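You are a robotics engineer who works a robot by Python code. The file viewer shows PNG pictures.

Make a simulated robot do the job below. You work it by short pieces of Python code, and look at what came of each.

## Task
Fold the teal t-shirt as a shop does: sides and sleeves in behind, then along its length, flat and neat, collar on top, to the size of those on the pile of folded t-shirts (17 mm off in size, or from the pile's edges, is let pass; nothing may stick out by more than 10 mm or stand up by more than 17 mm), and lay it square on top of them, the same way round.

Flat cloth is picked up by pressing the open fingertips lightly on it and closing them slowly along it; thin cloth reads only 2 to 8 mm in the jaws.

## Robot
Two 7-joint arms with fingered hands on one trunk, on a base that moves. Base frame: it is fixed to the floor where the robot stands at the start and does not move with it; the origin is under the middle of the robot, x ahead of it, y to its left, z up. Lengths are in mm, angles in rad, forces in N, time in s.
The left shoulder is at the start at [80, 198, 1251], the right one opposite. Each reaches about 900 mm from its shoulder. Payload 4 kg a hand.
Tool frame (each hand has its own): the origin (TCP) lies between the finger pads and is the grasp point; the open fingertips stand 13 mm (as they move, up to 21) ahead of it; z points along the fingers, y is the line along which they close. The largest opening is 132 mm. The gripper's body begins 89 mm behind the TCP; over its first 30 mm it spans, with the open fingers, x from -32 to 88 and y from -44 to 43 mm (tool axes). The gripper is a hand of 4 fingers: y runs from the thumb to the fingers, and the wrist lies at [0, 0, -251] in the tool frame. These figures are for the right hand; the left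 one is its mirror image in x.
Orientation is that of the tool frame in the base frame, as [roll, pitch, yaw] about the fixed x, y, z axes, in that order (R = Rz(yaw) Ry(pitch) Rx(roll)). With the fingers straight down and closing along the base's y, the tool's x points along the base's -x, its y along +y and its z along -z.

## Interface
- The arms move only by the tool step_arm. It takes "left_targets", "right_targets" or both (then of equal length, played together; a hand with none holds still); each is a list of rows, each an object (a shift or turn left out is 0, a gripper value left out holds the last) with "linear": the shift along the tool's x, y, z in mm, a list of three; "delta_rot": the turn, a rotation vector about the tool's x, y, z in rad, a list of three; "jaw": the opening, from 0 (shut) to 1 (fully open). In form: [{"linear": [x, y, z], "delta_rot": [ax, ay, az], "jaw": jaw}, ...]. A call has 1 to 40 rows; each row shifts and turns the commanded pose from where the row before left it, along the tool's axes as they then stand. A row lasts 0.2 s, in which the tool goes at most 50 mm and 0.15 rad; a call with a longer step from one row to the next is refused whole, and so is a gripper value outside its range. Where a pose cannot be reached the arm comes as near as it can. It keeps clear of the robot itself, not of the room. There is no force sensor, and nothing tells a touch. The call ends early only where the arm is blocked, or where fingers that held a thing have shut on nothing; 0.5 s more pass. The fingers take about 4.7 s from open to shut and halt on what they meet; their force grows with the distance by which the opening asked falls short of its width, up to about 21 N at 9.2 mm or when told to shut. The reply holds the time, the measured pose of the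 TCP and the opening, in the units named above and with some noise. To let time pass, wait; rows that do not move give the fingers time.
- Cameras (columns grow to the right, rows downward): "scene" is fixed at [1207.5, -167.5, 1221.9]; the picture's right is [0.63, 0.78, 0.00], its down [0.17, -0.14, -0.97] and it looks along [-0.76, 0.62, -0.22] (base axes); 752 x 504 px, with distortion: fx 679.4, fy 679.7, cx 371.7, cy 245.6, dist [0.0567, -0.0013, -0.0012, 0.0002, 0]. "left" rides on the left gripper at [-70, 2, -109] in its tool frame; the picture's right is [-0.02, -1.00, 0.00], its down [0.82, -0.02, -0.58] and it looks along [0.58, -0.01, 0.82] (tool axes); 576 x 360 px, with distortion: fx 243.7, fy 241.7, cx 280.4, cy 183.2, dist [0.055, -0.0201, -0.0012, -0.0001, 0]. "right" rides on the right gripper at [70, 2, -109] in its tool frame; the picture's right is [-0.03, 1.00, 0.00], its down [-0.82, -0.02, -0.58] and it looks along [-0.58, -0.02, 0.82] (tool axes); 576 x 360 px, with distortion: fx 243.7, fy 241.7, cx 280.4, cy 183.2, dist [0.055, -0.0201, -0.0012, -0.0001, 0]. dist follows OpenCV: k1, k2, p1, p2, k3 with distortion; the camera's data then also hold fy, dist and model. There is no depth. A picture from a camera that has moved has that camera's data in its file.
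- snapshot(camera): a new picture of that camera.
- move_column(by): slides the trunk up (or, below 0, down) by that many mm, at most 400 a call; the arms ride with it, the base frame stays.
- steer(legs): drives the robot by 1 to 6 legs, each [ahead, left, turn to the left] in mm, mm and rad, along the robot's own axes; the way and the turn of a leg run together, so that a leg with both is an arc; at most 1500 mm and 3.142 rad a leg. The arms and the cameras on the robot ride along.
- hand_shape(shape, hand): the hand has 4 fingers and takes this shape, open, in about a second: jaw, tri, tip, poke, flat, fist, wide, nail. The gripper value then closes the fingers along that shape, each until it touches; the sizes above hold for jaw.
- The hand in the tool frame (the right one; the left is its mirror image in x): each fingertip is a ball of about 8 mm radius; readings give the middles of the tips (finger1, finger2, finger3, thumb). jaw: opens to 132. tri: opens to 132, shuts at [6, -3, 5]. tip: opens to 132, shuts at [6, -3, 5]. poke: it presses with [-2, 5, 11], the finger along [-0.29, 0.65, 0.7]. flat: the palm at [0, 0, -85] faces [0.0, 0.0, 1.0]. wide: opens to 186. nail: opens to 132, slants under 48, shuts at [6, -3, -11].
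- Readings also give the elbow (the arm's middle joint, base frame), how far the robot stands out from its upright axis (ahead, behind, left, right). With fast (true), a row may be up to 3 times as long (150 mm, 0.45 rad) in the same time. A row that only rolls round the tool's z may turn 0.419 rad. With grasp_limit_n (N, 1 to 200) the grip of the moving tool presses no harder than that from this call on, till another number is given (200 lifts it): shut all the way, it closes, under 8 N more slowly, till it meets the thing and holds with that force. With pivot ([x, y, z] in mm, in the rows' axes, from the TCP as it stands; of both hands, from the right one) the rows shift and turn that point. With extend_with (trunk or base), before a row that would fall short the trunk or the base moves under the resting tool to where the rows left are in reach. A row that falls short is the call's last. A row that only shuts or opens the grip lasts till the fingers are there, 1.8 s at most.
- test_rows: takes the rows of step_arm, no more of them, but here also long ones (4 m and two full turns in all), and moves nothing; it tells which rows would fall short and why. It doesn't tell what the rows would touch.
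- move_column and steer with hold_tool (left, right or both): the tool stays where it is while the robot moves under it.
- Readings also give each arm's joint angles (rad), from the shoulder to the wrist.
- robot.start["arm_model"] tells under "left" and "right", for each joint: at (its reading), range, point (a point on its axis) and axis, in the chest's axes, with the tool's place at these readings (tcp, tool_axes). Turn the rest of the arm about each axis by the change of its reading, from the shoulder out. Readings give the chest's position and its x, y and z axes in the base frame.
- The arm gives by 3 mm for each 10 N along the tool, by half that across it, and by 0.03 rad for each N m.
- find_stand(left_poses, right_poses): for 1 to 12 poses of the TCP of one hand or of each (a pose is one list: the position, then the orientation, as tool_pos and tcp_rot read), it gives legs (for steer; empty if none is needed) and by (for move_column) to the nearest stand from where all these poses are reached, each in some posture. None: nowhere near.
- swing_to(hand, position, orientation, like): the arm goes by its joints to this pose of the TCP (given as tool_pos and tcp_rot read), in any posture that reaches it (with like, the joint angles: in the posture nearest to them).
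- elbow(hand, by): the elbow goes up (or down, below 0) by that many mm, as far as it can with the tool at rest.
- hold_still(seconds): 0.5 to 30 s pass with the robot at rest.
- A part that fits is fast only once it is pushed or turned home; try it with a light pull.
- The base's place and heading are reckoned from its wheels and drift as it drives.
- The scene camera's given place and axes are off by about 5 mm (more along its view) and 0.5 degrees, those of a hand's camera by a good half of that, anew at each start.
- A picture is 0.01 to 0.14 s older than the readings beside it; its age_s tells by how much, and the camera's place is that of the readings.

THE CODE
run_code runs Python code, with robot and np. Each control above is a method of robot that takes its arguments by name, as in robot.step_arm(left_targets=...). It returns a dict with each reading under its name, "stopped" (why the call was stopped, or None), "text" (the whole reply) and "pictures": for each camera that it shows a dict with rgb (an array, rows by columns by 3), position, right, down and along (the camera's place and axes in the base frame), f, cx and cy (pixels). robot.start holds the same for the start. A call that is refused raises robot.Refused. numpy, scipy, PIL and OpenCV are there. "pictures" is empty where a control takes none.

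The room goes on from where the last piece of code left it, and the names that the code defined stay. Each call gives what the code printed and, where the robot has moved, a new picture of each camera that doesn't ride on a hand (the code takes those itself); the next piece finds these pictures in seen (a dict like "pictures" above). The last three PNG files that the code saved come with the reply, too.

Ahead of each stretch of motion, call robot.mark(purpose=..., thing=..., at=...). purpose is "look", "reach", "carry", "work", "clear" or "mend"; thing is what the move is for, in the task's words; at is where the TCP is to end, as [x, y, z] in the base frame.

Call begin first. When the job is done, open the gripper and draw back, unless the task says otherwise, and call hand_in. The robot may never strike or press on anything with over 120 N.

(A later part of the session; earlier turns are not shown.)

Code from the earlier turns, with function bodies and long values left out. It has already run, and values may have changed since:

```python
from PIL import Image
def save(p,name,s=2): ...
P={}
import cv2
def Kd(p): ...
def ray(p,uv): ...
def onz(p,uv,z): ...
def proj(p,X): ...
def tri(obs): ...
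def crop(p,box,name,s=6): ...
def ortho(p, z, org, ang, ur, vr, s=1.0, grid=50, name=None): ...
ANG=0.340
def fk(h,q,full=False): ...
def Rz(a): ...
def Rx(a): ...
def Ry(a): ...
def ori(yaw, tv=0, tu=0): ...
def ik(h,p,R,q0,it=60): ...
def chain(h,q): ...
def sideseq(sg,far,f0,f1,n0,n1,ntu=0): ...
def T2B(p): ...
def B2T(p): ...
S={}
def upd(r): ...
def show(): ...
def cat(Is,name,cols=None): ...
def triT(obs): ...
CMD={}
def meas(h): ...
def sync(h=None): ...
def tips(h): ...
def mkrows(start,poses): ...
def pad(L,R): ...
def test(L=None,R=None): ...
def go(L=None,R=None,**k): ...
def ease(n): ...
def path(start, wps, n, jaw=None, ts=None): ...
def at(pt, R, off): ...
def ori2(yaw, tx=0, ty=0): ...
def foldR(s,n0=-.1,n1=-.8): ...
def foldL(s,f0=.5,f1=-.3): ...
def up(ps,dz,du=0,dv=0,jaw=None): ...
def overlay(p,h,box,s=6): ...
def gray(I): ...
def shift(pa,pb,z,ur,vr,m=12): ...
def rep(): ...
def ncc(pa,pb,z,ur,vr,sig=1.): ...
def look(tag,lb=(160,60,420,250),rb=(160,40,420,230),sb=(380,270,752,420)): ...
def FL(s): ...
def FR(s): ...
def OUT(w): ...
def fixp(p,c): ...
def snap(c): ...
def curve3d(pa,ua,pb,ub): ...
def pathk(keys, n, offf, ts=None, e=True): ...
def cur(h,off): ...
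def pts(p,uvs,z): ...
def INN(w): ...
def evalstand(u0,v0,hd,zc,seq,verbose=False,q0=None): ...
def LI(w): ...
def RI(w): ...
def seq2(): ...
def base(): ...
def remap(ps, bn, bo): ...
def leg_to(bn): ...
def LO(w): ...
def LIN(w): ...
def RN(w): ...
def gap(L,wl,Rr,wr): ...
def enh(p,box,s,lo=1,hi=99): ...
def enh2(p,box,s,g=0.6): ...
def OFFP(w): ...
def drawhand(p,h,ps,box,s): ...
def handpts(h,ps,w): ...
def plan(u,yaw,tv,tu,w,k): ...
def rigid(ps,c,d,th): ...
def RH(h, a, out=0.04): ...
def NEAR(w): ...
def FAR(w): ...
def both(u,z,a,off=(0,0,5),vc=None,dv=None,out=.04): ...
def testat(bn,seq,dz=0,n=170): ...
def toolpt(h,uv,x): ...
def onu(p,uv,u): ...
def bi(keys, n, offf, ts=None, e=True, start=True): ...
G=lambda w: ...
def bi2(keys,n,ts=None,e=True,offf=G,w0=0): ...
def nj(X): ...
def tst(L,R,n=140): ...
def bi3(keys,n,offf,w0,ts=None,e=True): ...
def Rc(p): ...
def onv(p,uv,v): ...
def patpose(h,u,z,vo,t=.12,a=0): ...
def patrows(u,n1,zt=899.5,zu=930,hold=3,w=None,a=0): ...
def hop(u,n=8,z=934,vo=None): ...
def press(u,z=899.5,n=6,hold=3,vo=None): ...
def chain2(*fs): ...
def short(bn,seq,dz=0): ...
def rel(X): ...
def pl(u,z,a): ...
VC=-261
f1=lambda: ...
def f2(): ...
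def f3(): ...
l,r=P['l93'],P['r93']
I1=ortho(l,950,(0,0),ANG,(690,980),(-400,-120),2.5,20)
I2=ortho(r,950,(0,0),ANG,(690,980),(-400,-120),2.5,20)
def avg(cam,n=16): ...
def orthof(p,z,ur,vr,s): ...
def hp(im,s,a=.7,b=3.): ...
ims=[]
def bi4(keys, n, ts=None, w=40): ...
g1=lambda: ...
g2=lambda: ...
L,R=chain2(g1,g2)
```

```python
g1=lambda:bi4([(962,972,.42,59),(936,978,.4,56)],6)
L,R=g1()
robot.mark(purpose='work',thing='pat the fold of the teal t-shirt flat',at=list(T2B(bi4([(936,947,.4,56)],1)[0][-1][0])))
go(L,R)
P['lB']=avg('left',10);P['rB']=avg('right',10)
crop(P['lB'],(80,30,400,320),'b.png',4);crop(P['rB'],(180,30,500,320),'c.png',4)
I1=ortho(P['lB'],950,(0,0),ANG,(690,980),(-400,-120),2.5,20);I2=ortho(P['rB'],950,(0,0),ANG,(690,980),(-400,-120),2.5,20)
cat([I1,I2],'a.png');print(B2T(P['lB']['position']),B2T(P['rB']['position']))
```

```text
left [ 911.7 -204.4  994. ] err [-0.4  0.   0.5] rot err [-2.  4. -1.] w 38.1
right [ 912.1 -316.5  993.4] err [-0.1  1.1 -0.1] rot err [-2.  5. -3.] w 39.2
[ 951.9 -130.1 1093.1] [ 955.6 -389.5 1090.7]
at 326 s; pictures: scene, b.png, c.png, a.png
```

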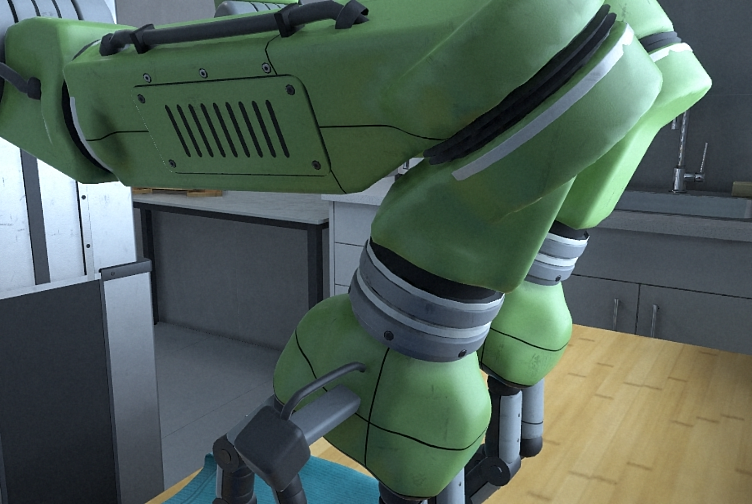

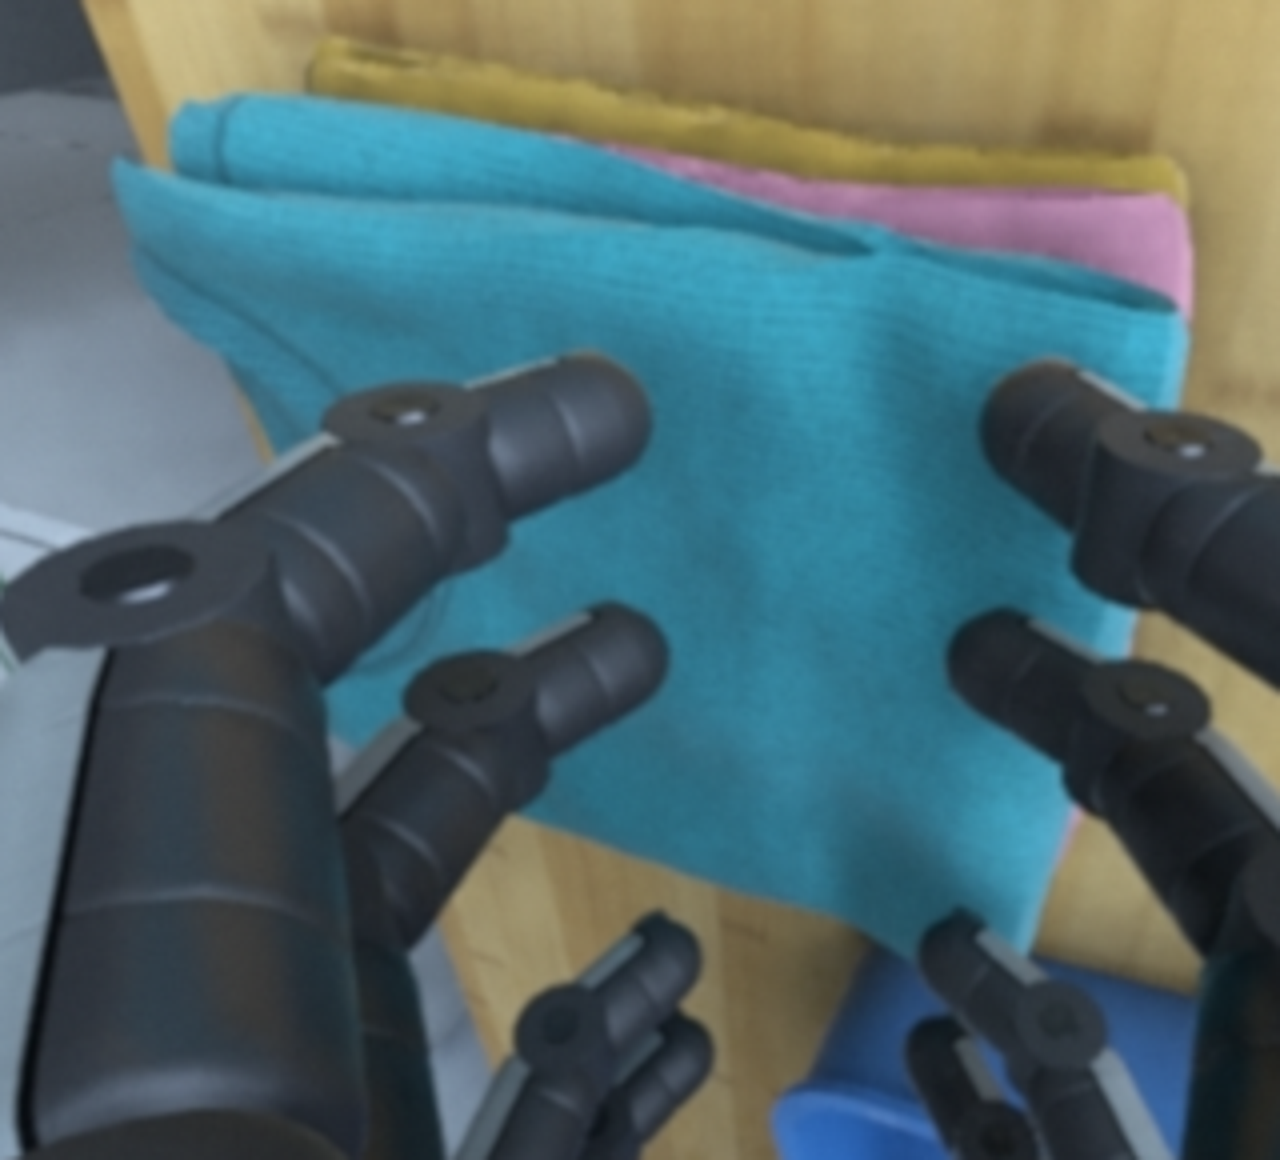

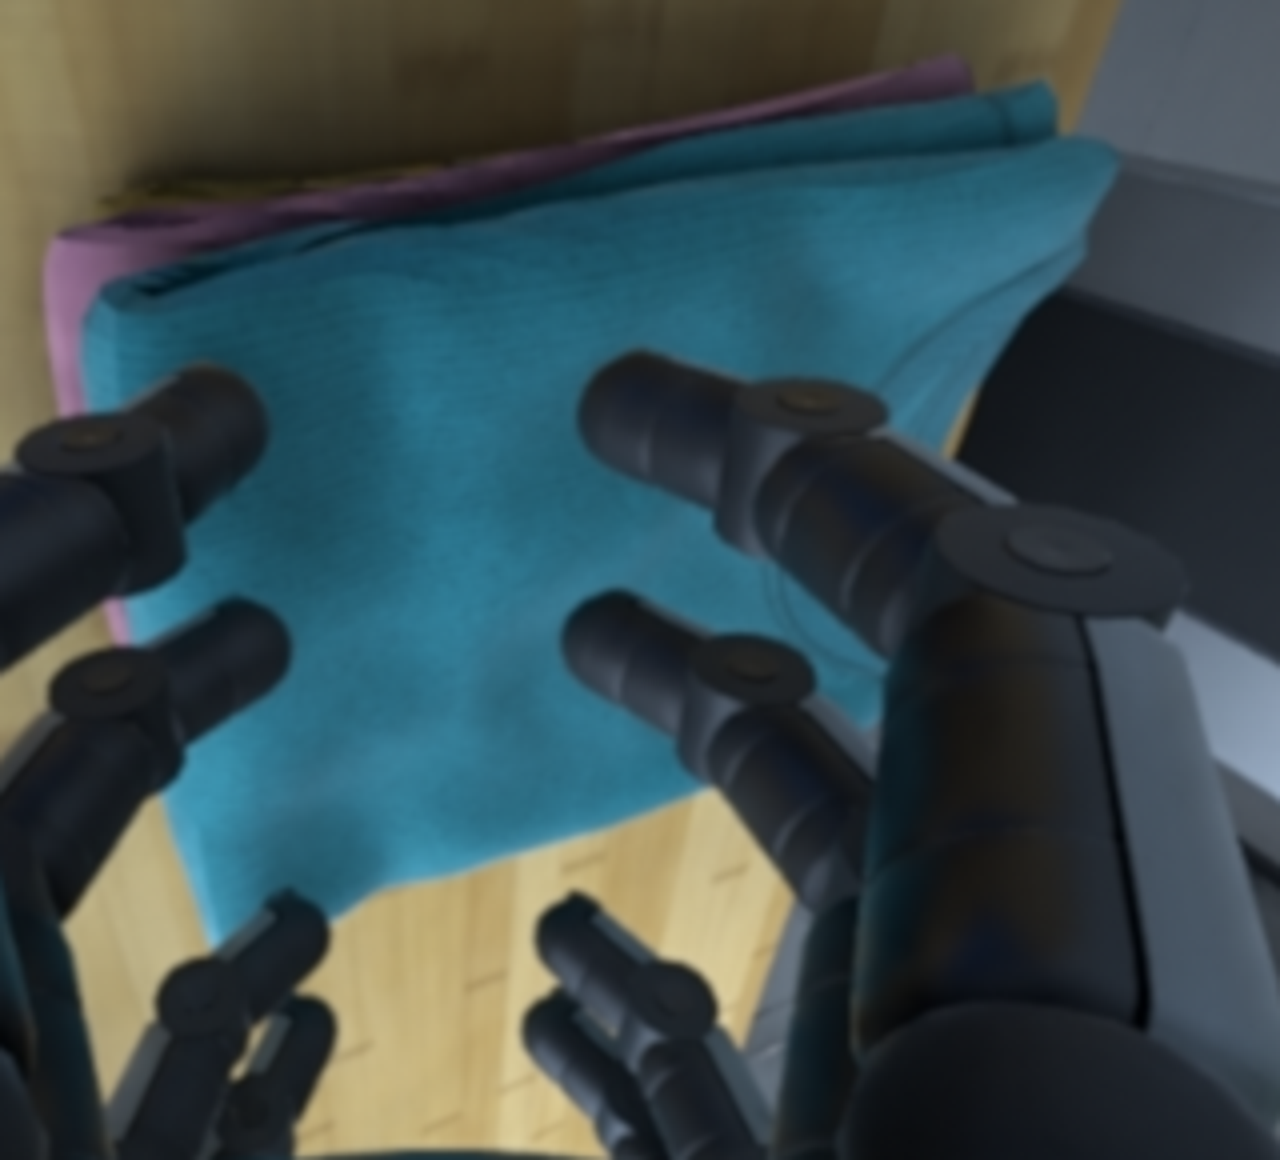

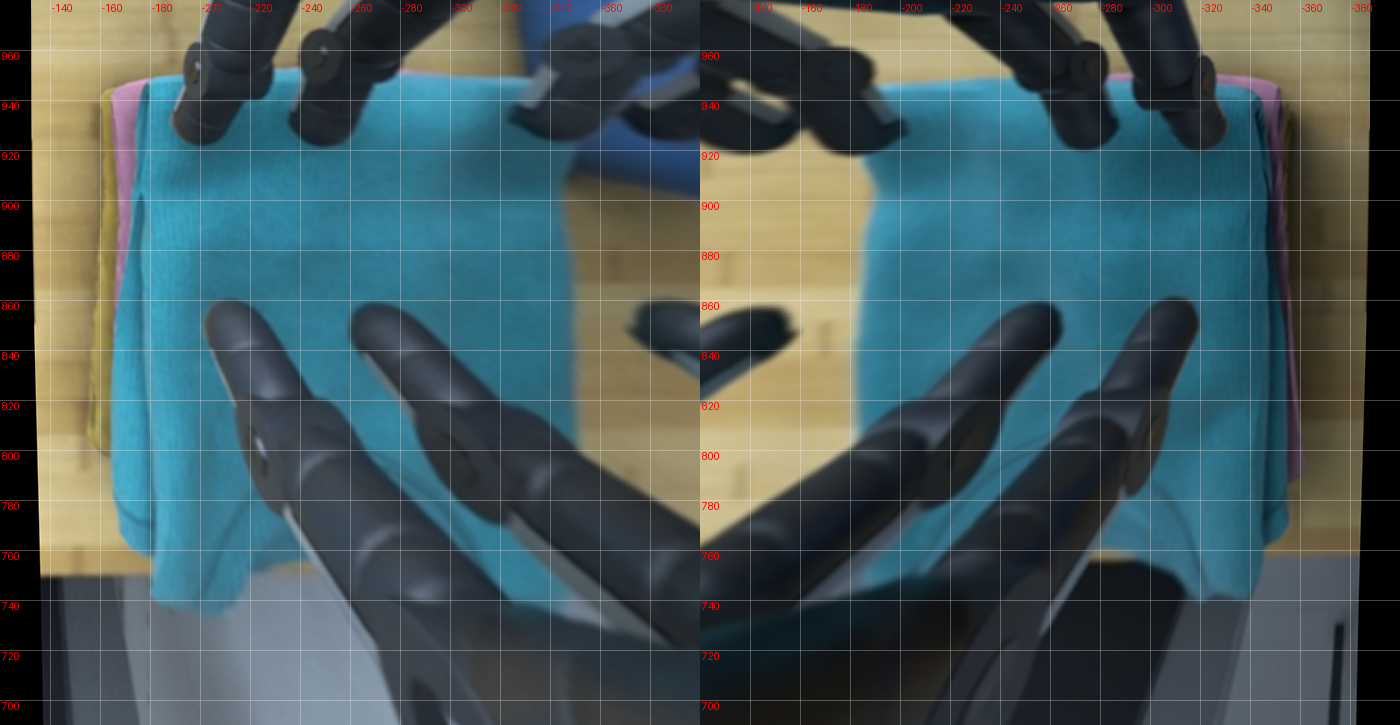

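```python
L,R=bi4([(936,946,.4,56)],6);L+=[L[-1]]*2;R+=[R[-1]]*2
go(L,R);rep()
look('94',(80,30,400,320),(180,30,500,320),(100,340,452,504))
```

```text
left [ 911.4 -204.9  962.2] err [-0.7 -0.5  0.7] rot err [-2.  2. -1.] w 38.9
right [ 911.9 -316.6  962.4] err [-0.2  1.   0.9] rot err [-2.  4. -3.] w 39.6
left [[-17.3, 28.0, 5.3], [18.1, 28.1, 4.9], [18.2, -28.2, 5.6], [-19.0, -27.9, 5.0]] 
 [[ 883.6 -187.3  967.5]
 [ 883.6 -222.7  969.4]
 [ 935.2 -223.8  946.8]
 [ 935.2 -186.6  945.9]]
right [[18.1, 27.2, 5.8], [-17.9, 27.5, 5.0], [-18.1, -28.1, 4.4], [18.3, -27.6, 4.8]] 
 [[ 884.6 -334.8  967.1]
 [ 884.7 -298.9  969.3]
 [ 936.1 -298.1  948. ]
 [ 935.3 -334.4  946.5]]
at 329 s; pictures: scene, a.png, b.png, c.png
```

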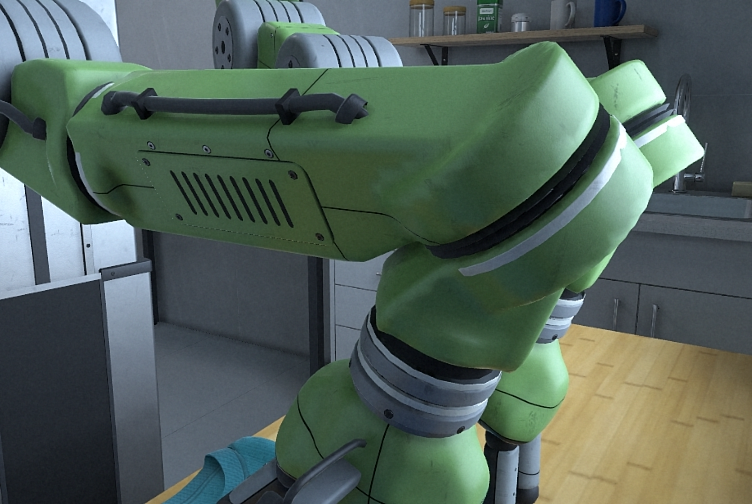

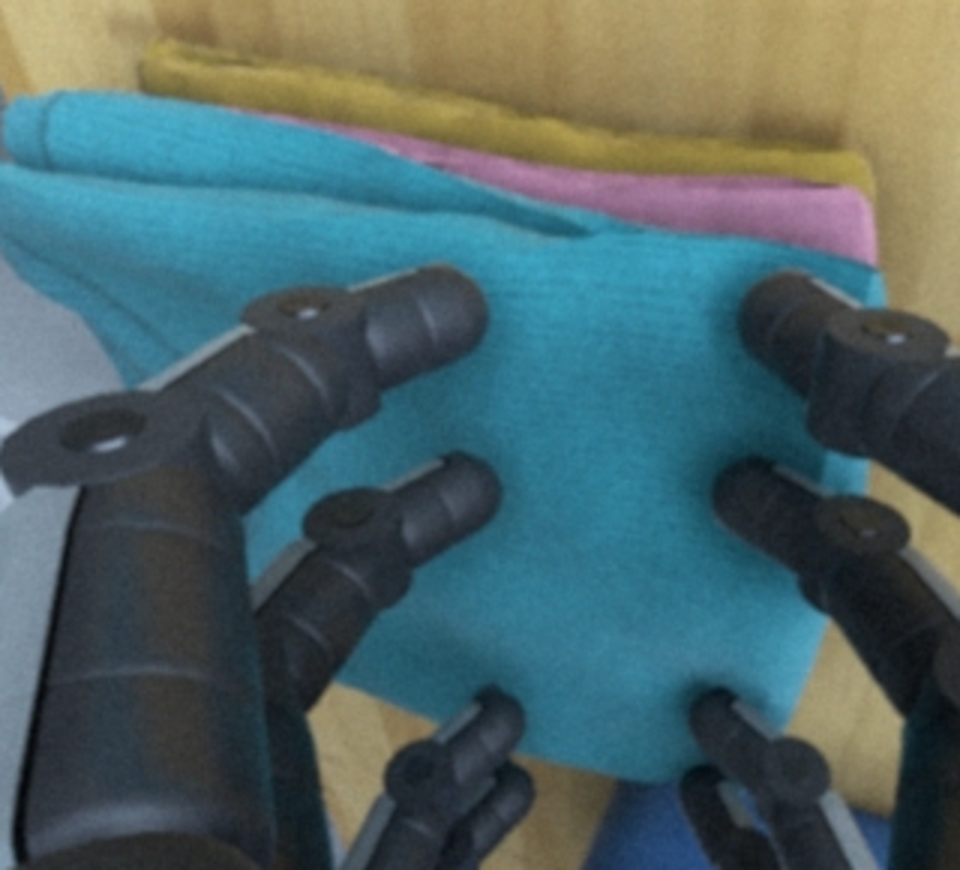

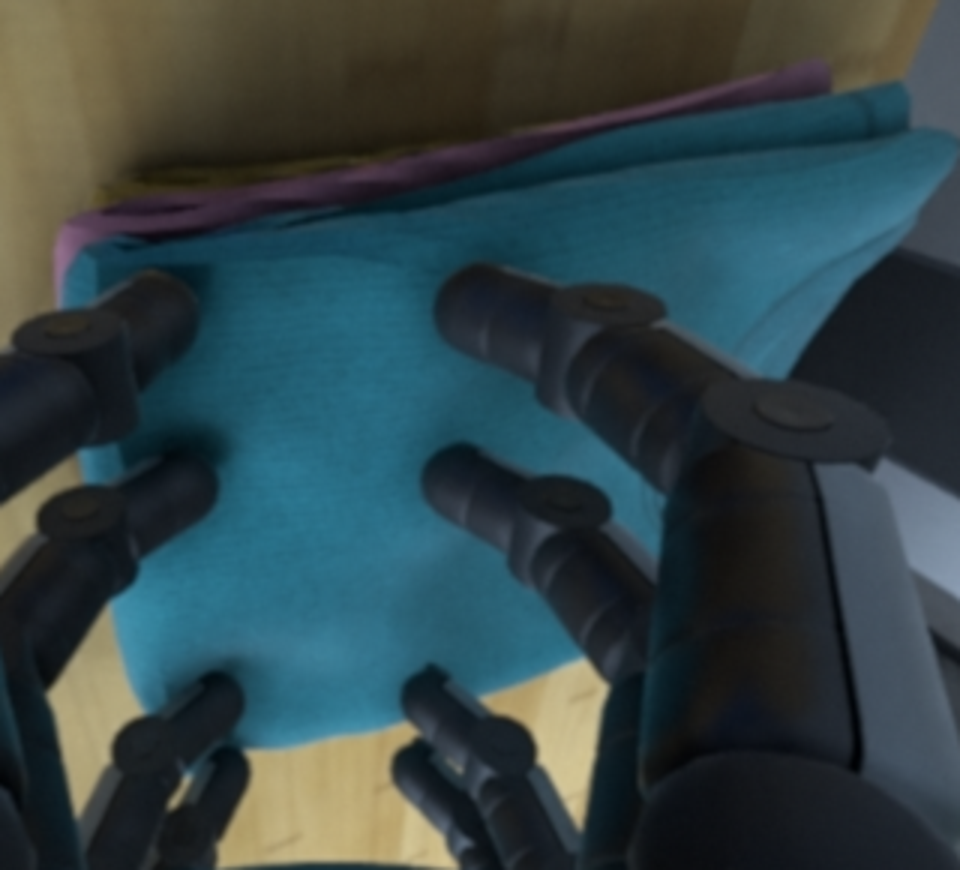

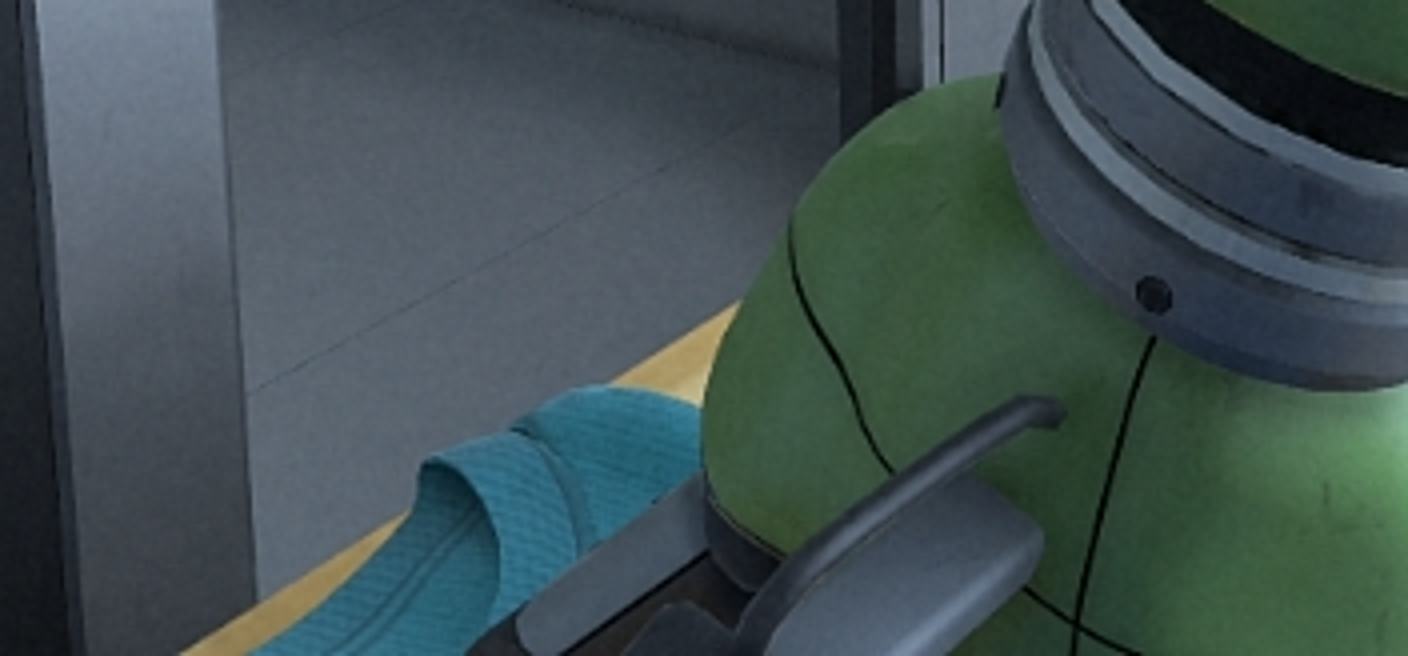

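```python
L,R=bi4([(936,943,.4,56)],2);L+=[L[-1]]*2;R+=[R[-1]]*2
go(L,R);rep()
```

```text
left [ 912.2 -204.7  958.8] err [ 0.1 -0.4  0.3] rot err [-2.  4. -1.] w 28.1
right [ 912.1 -316.6  960.1] err [-0.   1.   1.6] rot err [-3. -0. -3.] w 40.3
left [[-18.4, 20.0, 4.7], [18.0, 19.6, 4.1], [18.8, -21.2, 4.2], [-19.3, -22.2, 5.1]] 
 [[ 892.  -186.2  961.6]
 [ 892.6 -222.5  963.5]
 [ 930.1 -224.1  947.4]
 [ 930.7 -186.   944.6]]
right [[18.1, 27.2, 5.8], [-17.9, 27.5, 5.0], [-18.1, -28.1, 4.4], [18.3, -27.6, 4.8]] 
 [[ 884.8 -334.8  964.7]
 [ 884.9 -298.9  966.9]
 [ 936.4 -298.   945.8]
 [ 935.6 -334.4  944.3]]
at 331 s; pictures: scene
```

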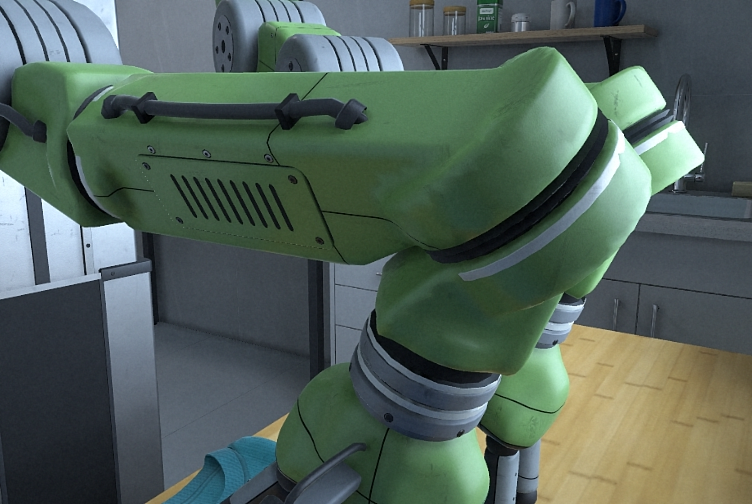

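```python
look('95',(80,30,400,320),(180,30,500,320),(100,340,452,504)); print(S['left_width'],S['right_width'])
```

```text
28.1 40.3
at 333 s; pictures: a.png, b.png, c.png
```

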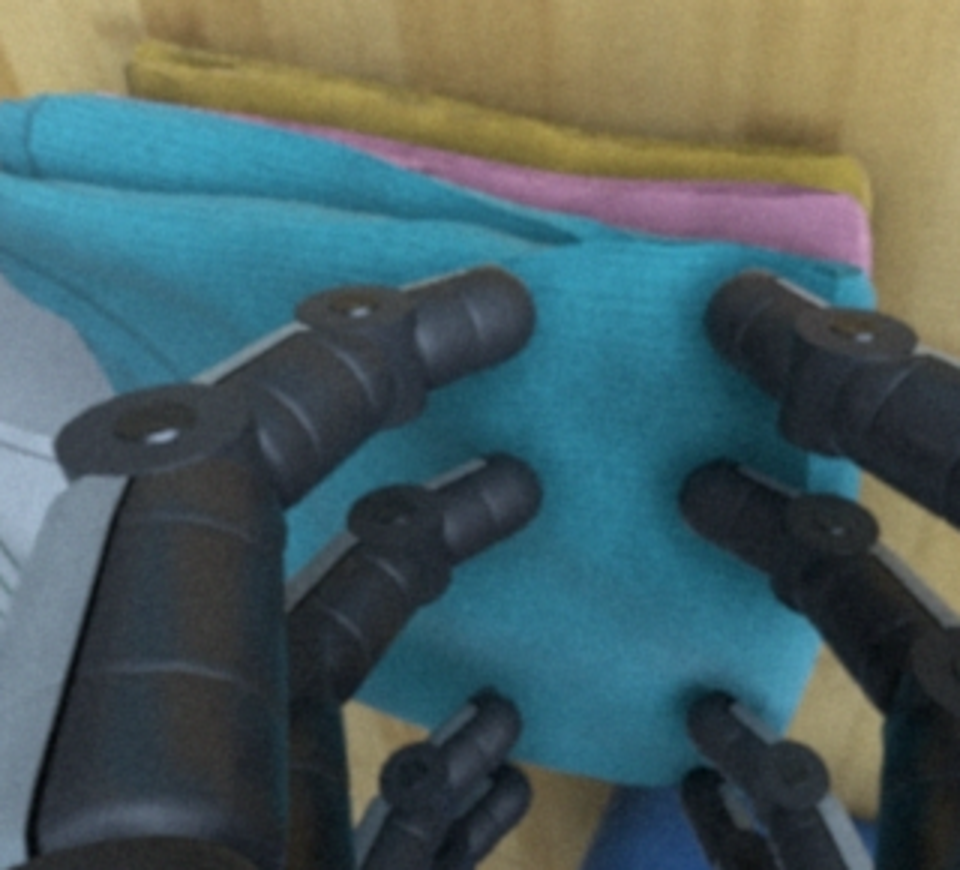

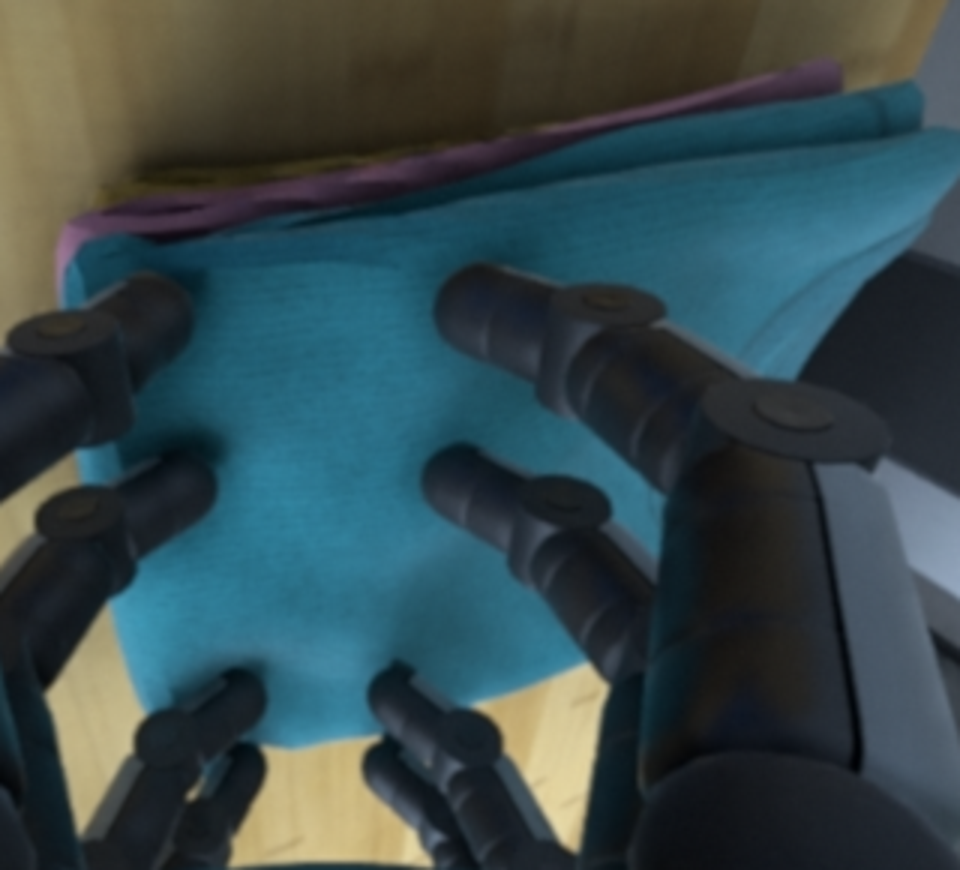

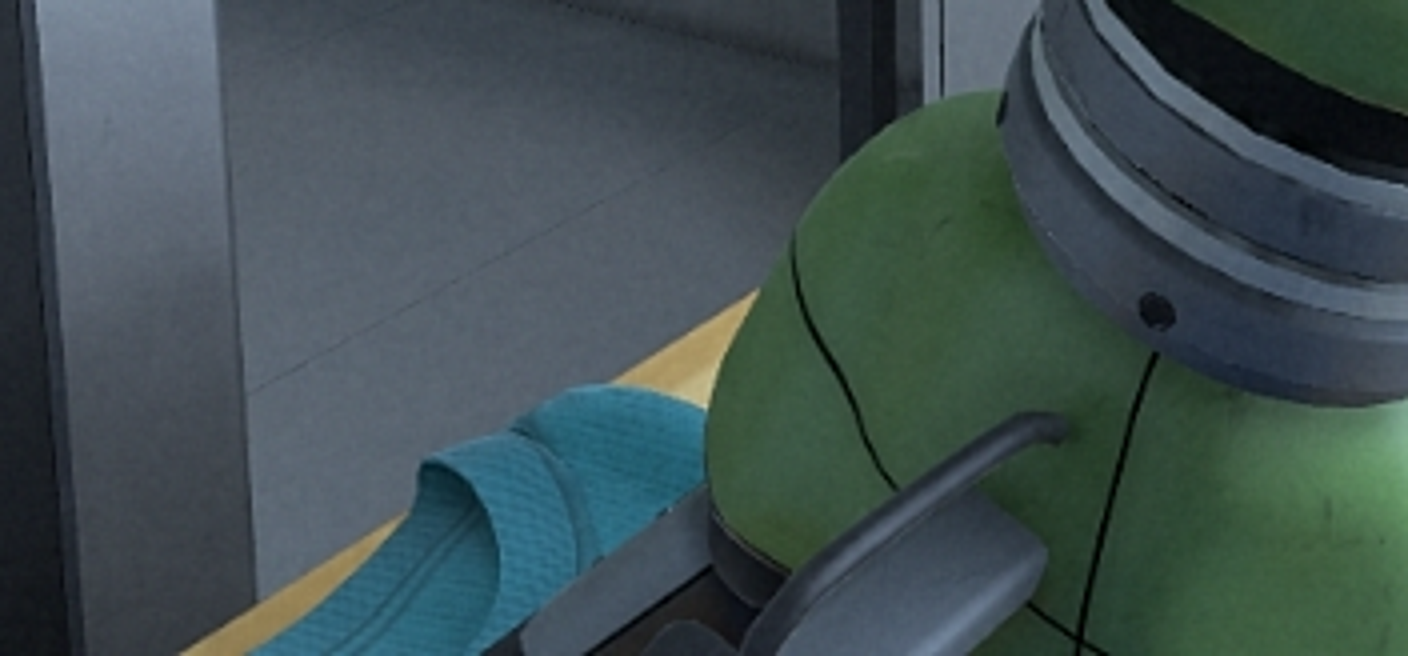

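```python
L,R=bi4([(936,985,.4,56)],6)
robot.mark(purpose='clear',thing='folded teal t-shirt',at=list(T2B(L[-1][0])))
go(L,R)
P['lC']=avg('left',6);P['rC']=avg('right',6)
crop(P['lC'],(80,30,400,320),'b.png',4);crop(P['rC'],(180,30,500,320),'c.png',4)
I1=ortho(P['lC'],950,(0,0),ANG,(690,980),(-400,-120),2.5,20);I2=ortho(P['rC'],950,(0,0),ANG,(690,980),(-400,-120),2.5,20)
cat([I1,I2],'a.png');print(B2T(P['lC']['position']),B2T(P['rC']['position']))
```

```text
left [ 912. -205. 1000.] err [-0.2 -0.6 -0.5] rot err [-2.  4. -1.] w 39.6
right [ 912.4 -316.6 1000. ] err [ 0.2  1.  -0.5] rot err [-2.  5. -3.] w 40.0
[ 952.1 -130.7 1099.1] [ 956.1 -389.4 1097. ]
at 336 s; pictures: scene, b.png, c.png, a.png
```

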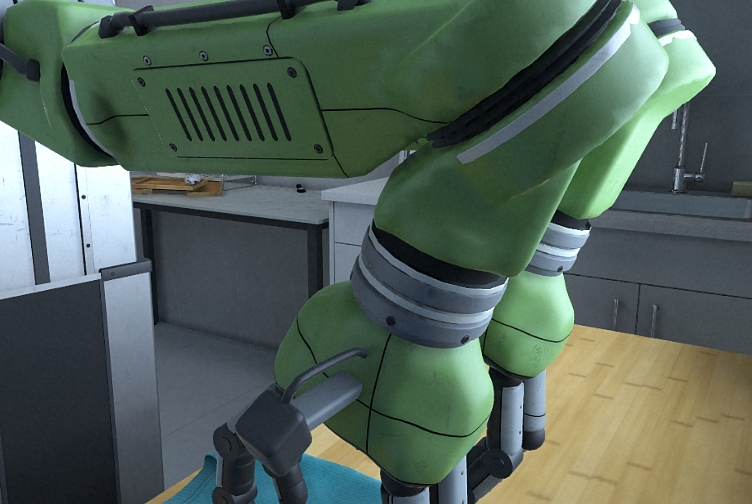

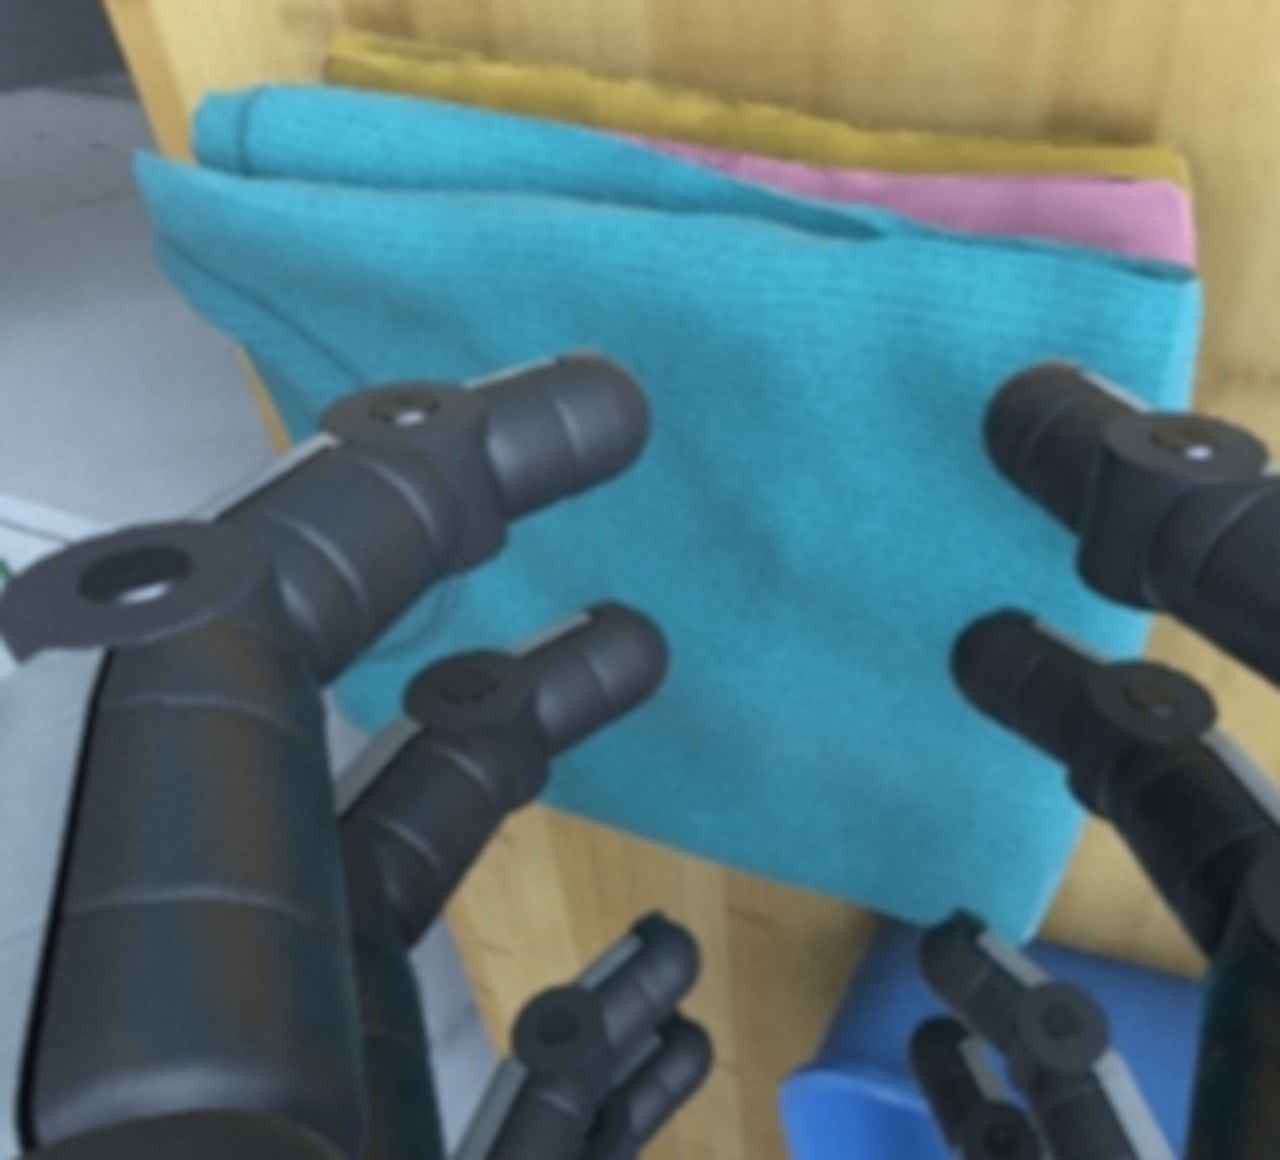

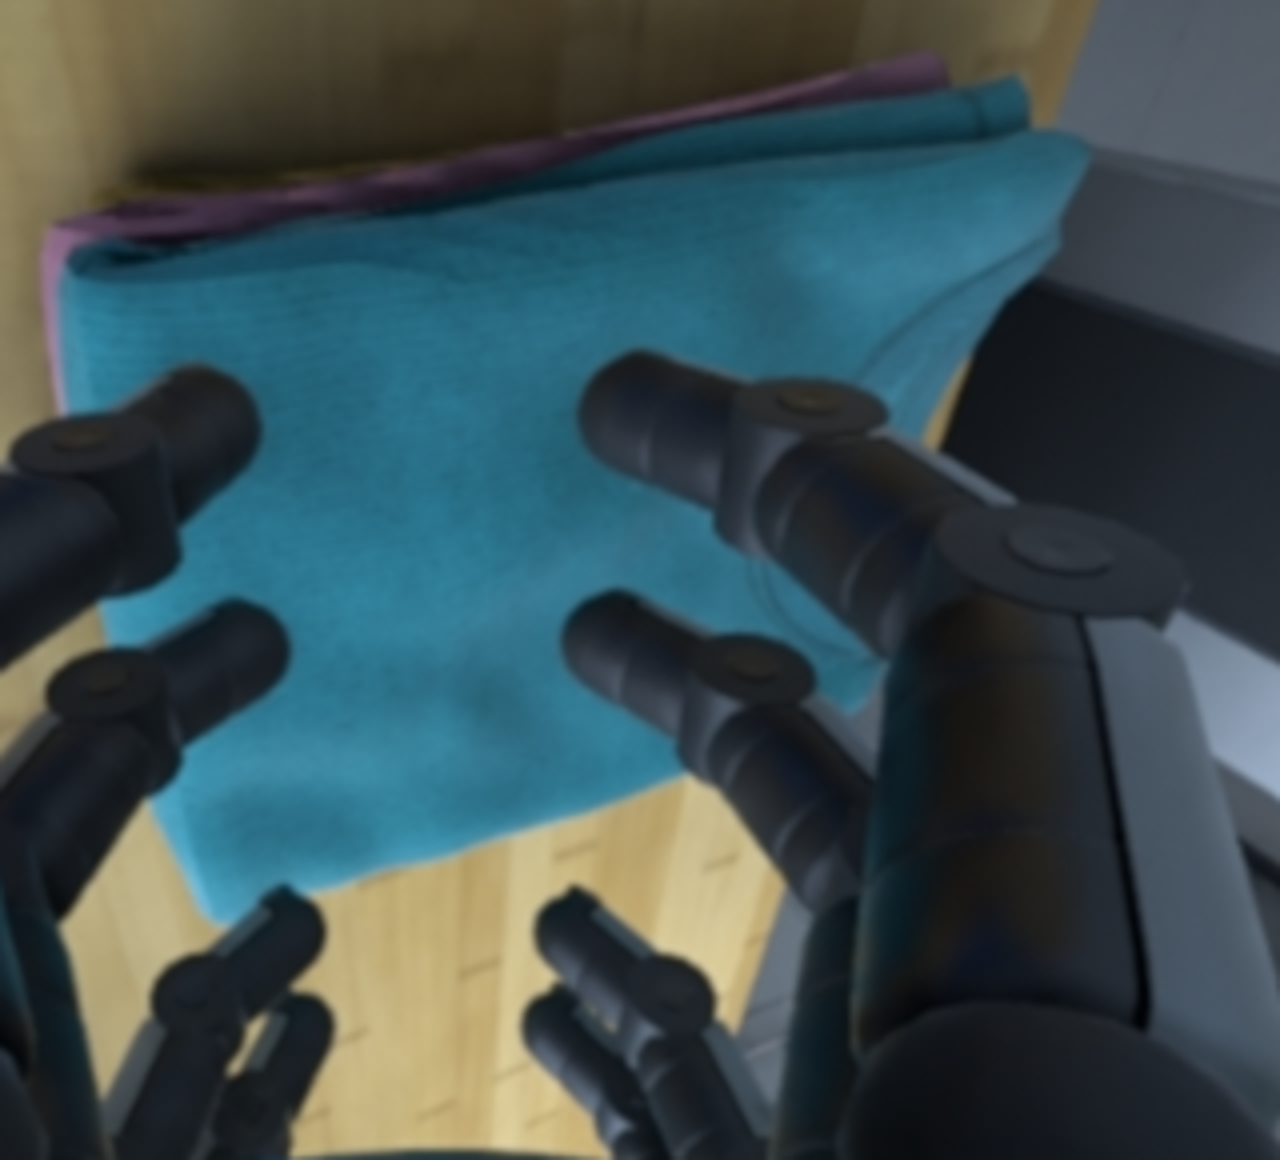

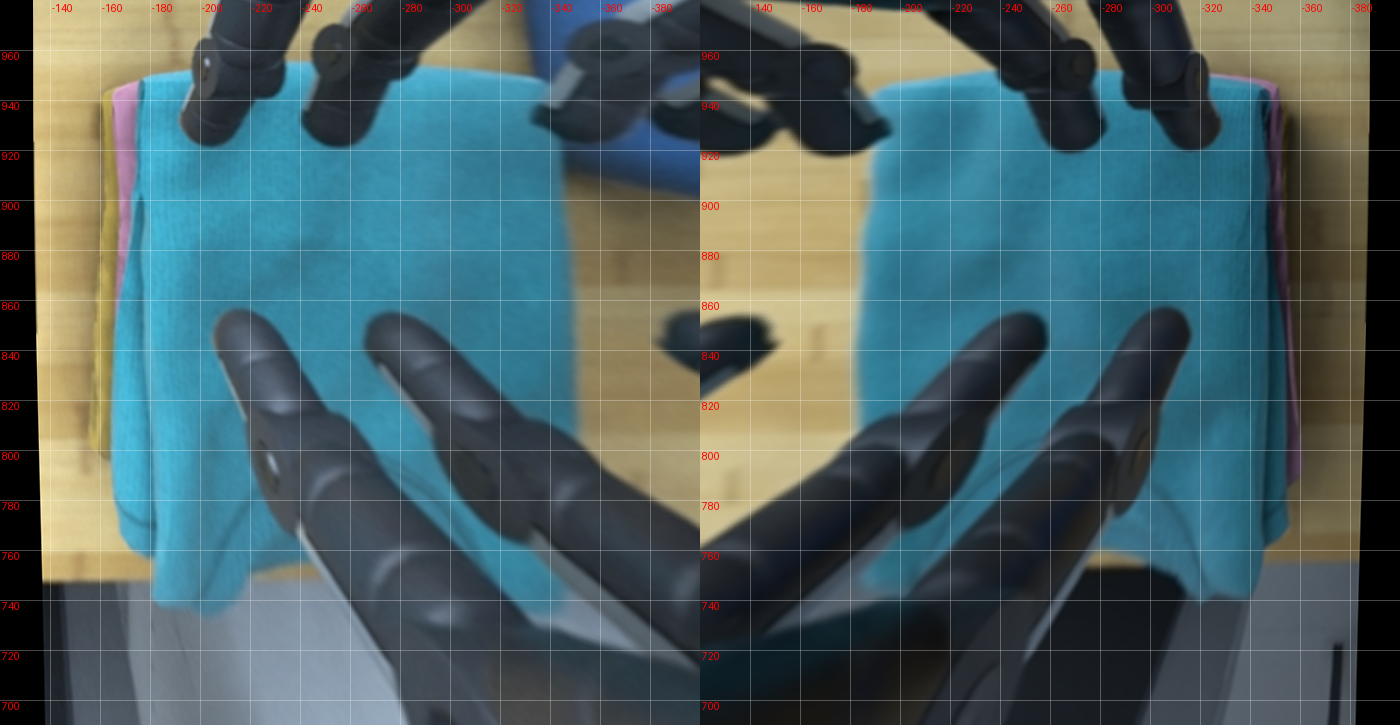

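```python
def back(u,dv,z,a,w,n,w0):
    out={}
    for h,s in(('left',1),('right',-1)):
        out[h]=pathk([(CMD[h][0],CMD[h][1],w0),((u,VC+s*dv,z),RH(h,a),w)],n,lambda w:(0,0,0))
    return out['left'],out['right']
k1=lambda:back(790,75,1040,.05,105,12,40)
k2=lambda:back(660,125,1045,-.3,132,10,105)
L,R=chain2(k1,k2)
if tst(L,R):
    L,R=k1();robot.mark(purpose='clear',thing='folded teal t-shirt',at=list(T2B(L[-1][0])));go(L,R)
    P['lD']=avg('left',6);P['rD']=avg('right',6)
    crop(P['lD'],(100,30,500,330),'b.png',3);crop(P['rD'],(60,30,460,330),'c.png',3)
    I1=ortho(P['lD'],945,(0,0),ANG,(690,980),(-400,-120),2.5,20);I2=ortho(P['rD'],945,(0,0),ANG,(690,980),(-400,-120),2.5,20)
    cat([I1,I2],'a.png');print(B2T(P['lD']['position']),B2T(P['rD']['position']))
```

```text
right hand would fall short: row 19, 20, 21, 22 (row 19: the arm would meet the robot's body; short by 16.0 mm and 0.035 rad; no clear postu
at 336 s; pictures: scene
```

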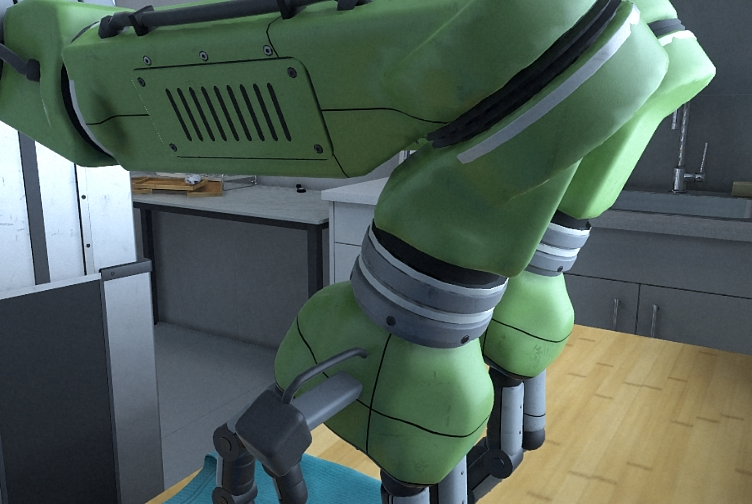

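```python
print([k for k in S if 'elbow' in k],[B2T(np.array(S[k])) for k in S if 'elbow' in k])
L,R=k1()
if tst(L,R):
    robot.mark(purpose='clear',thing='folded teal t-shirt',at=list(T2B(L[-1][0])));go(L,R)
    P['lD']=avg('left',6);P['rD']=avg('right',6)
    crop(P['lD'],(100,30,500,330),'b.png',3);crop(P['rD'],(60,30,460,330),'c.png',3)
    I1=ortho(P['lD'],945,(0,0),ANG,(690,980),(-400,-120),2.5,20);I2=ortho(P['rD'],945,(0,0),ANG,(690,980),(-400,-120),2.5,20)
    cat([I1,I2],'a.png');print(B2T(P['lD']['position']),B2T(P['rD']['position']),[B2T(np.array(S[k])) for k in S if 'elbow' in k])
```

```text
['left_elbow', 'right_elbow'] [array([ 738.9,  -46.1, 1247. ]), array([ 701.3, -323.4, 1256. ])]
every row is in reach
left [ 789.9 -186.1 1040.9] err [-0.1 -0.1  0.9] rot err [-0. -1. -1.] w 102.9
right [ 790.7 -335.4 1040.4] err [0.7 0.6 0.4] rot err [-2.  3.  2.] w 104.7
[ 792.5 -111.8 1147.5] [ 797.5 -408.7 1146.4] [array([ 582.1,   23.2, 1208. ]), array([ 506.8, -324.6, 1209. ])]
at 339 s; pictures: scene, b.png, c.png, a.png
```

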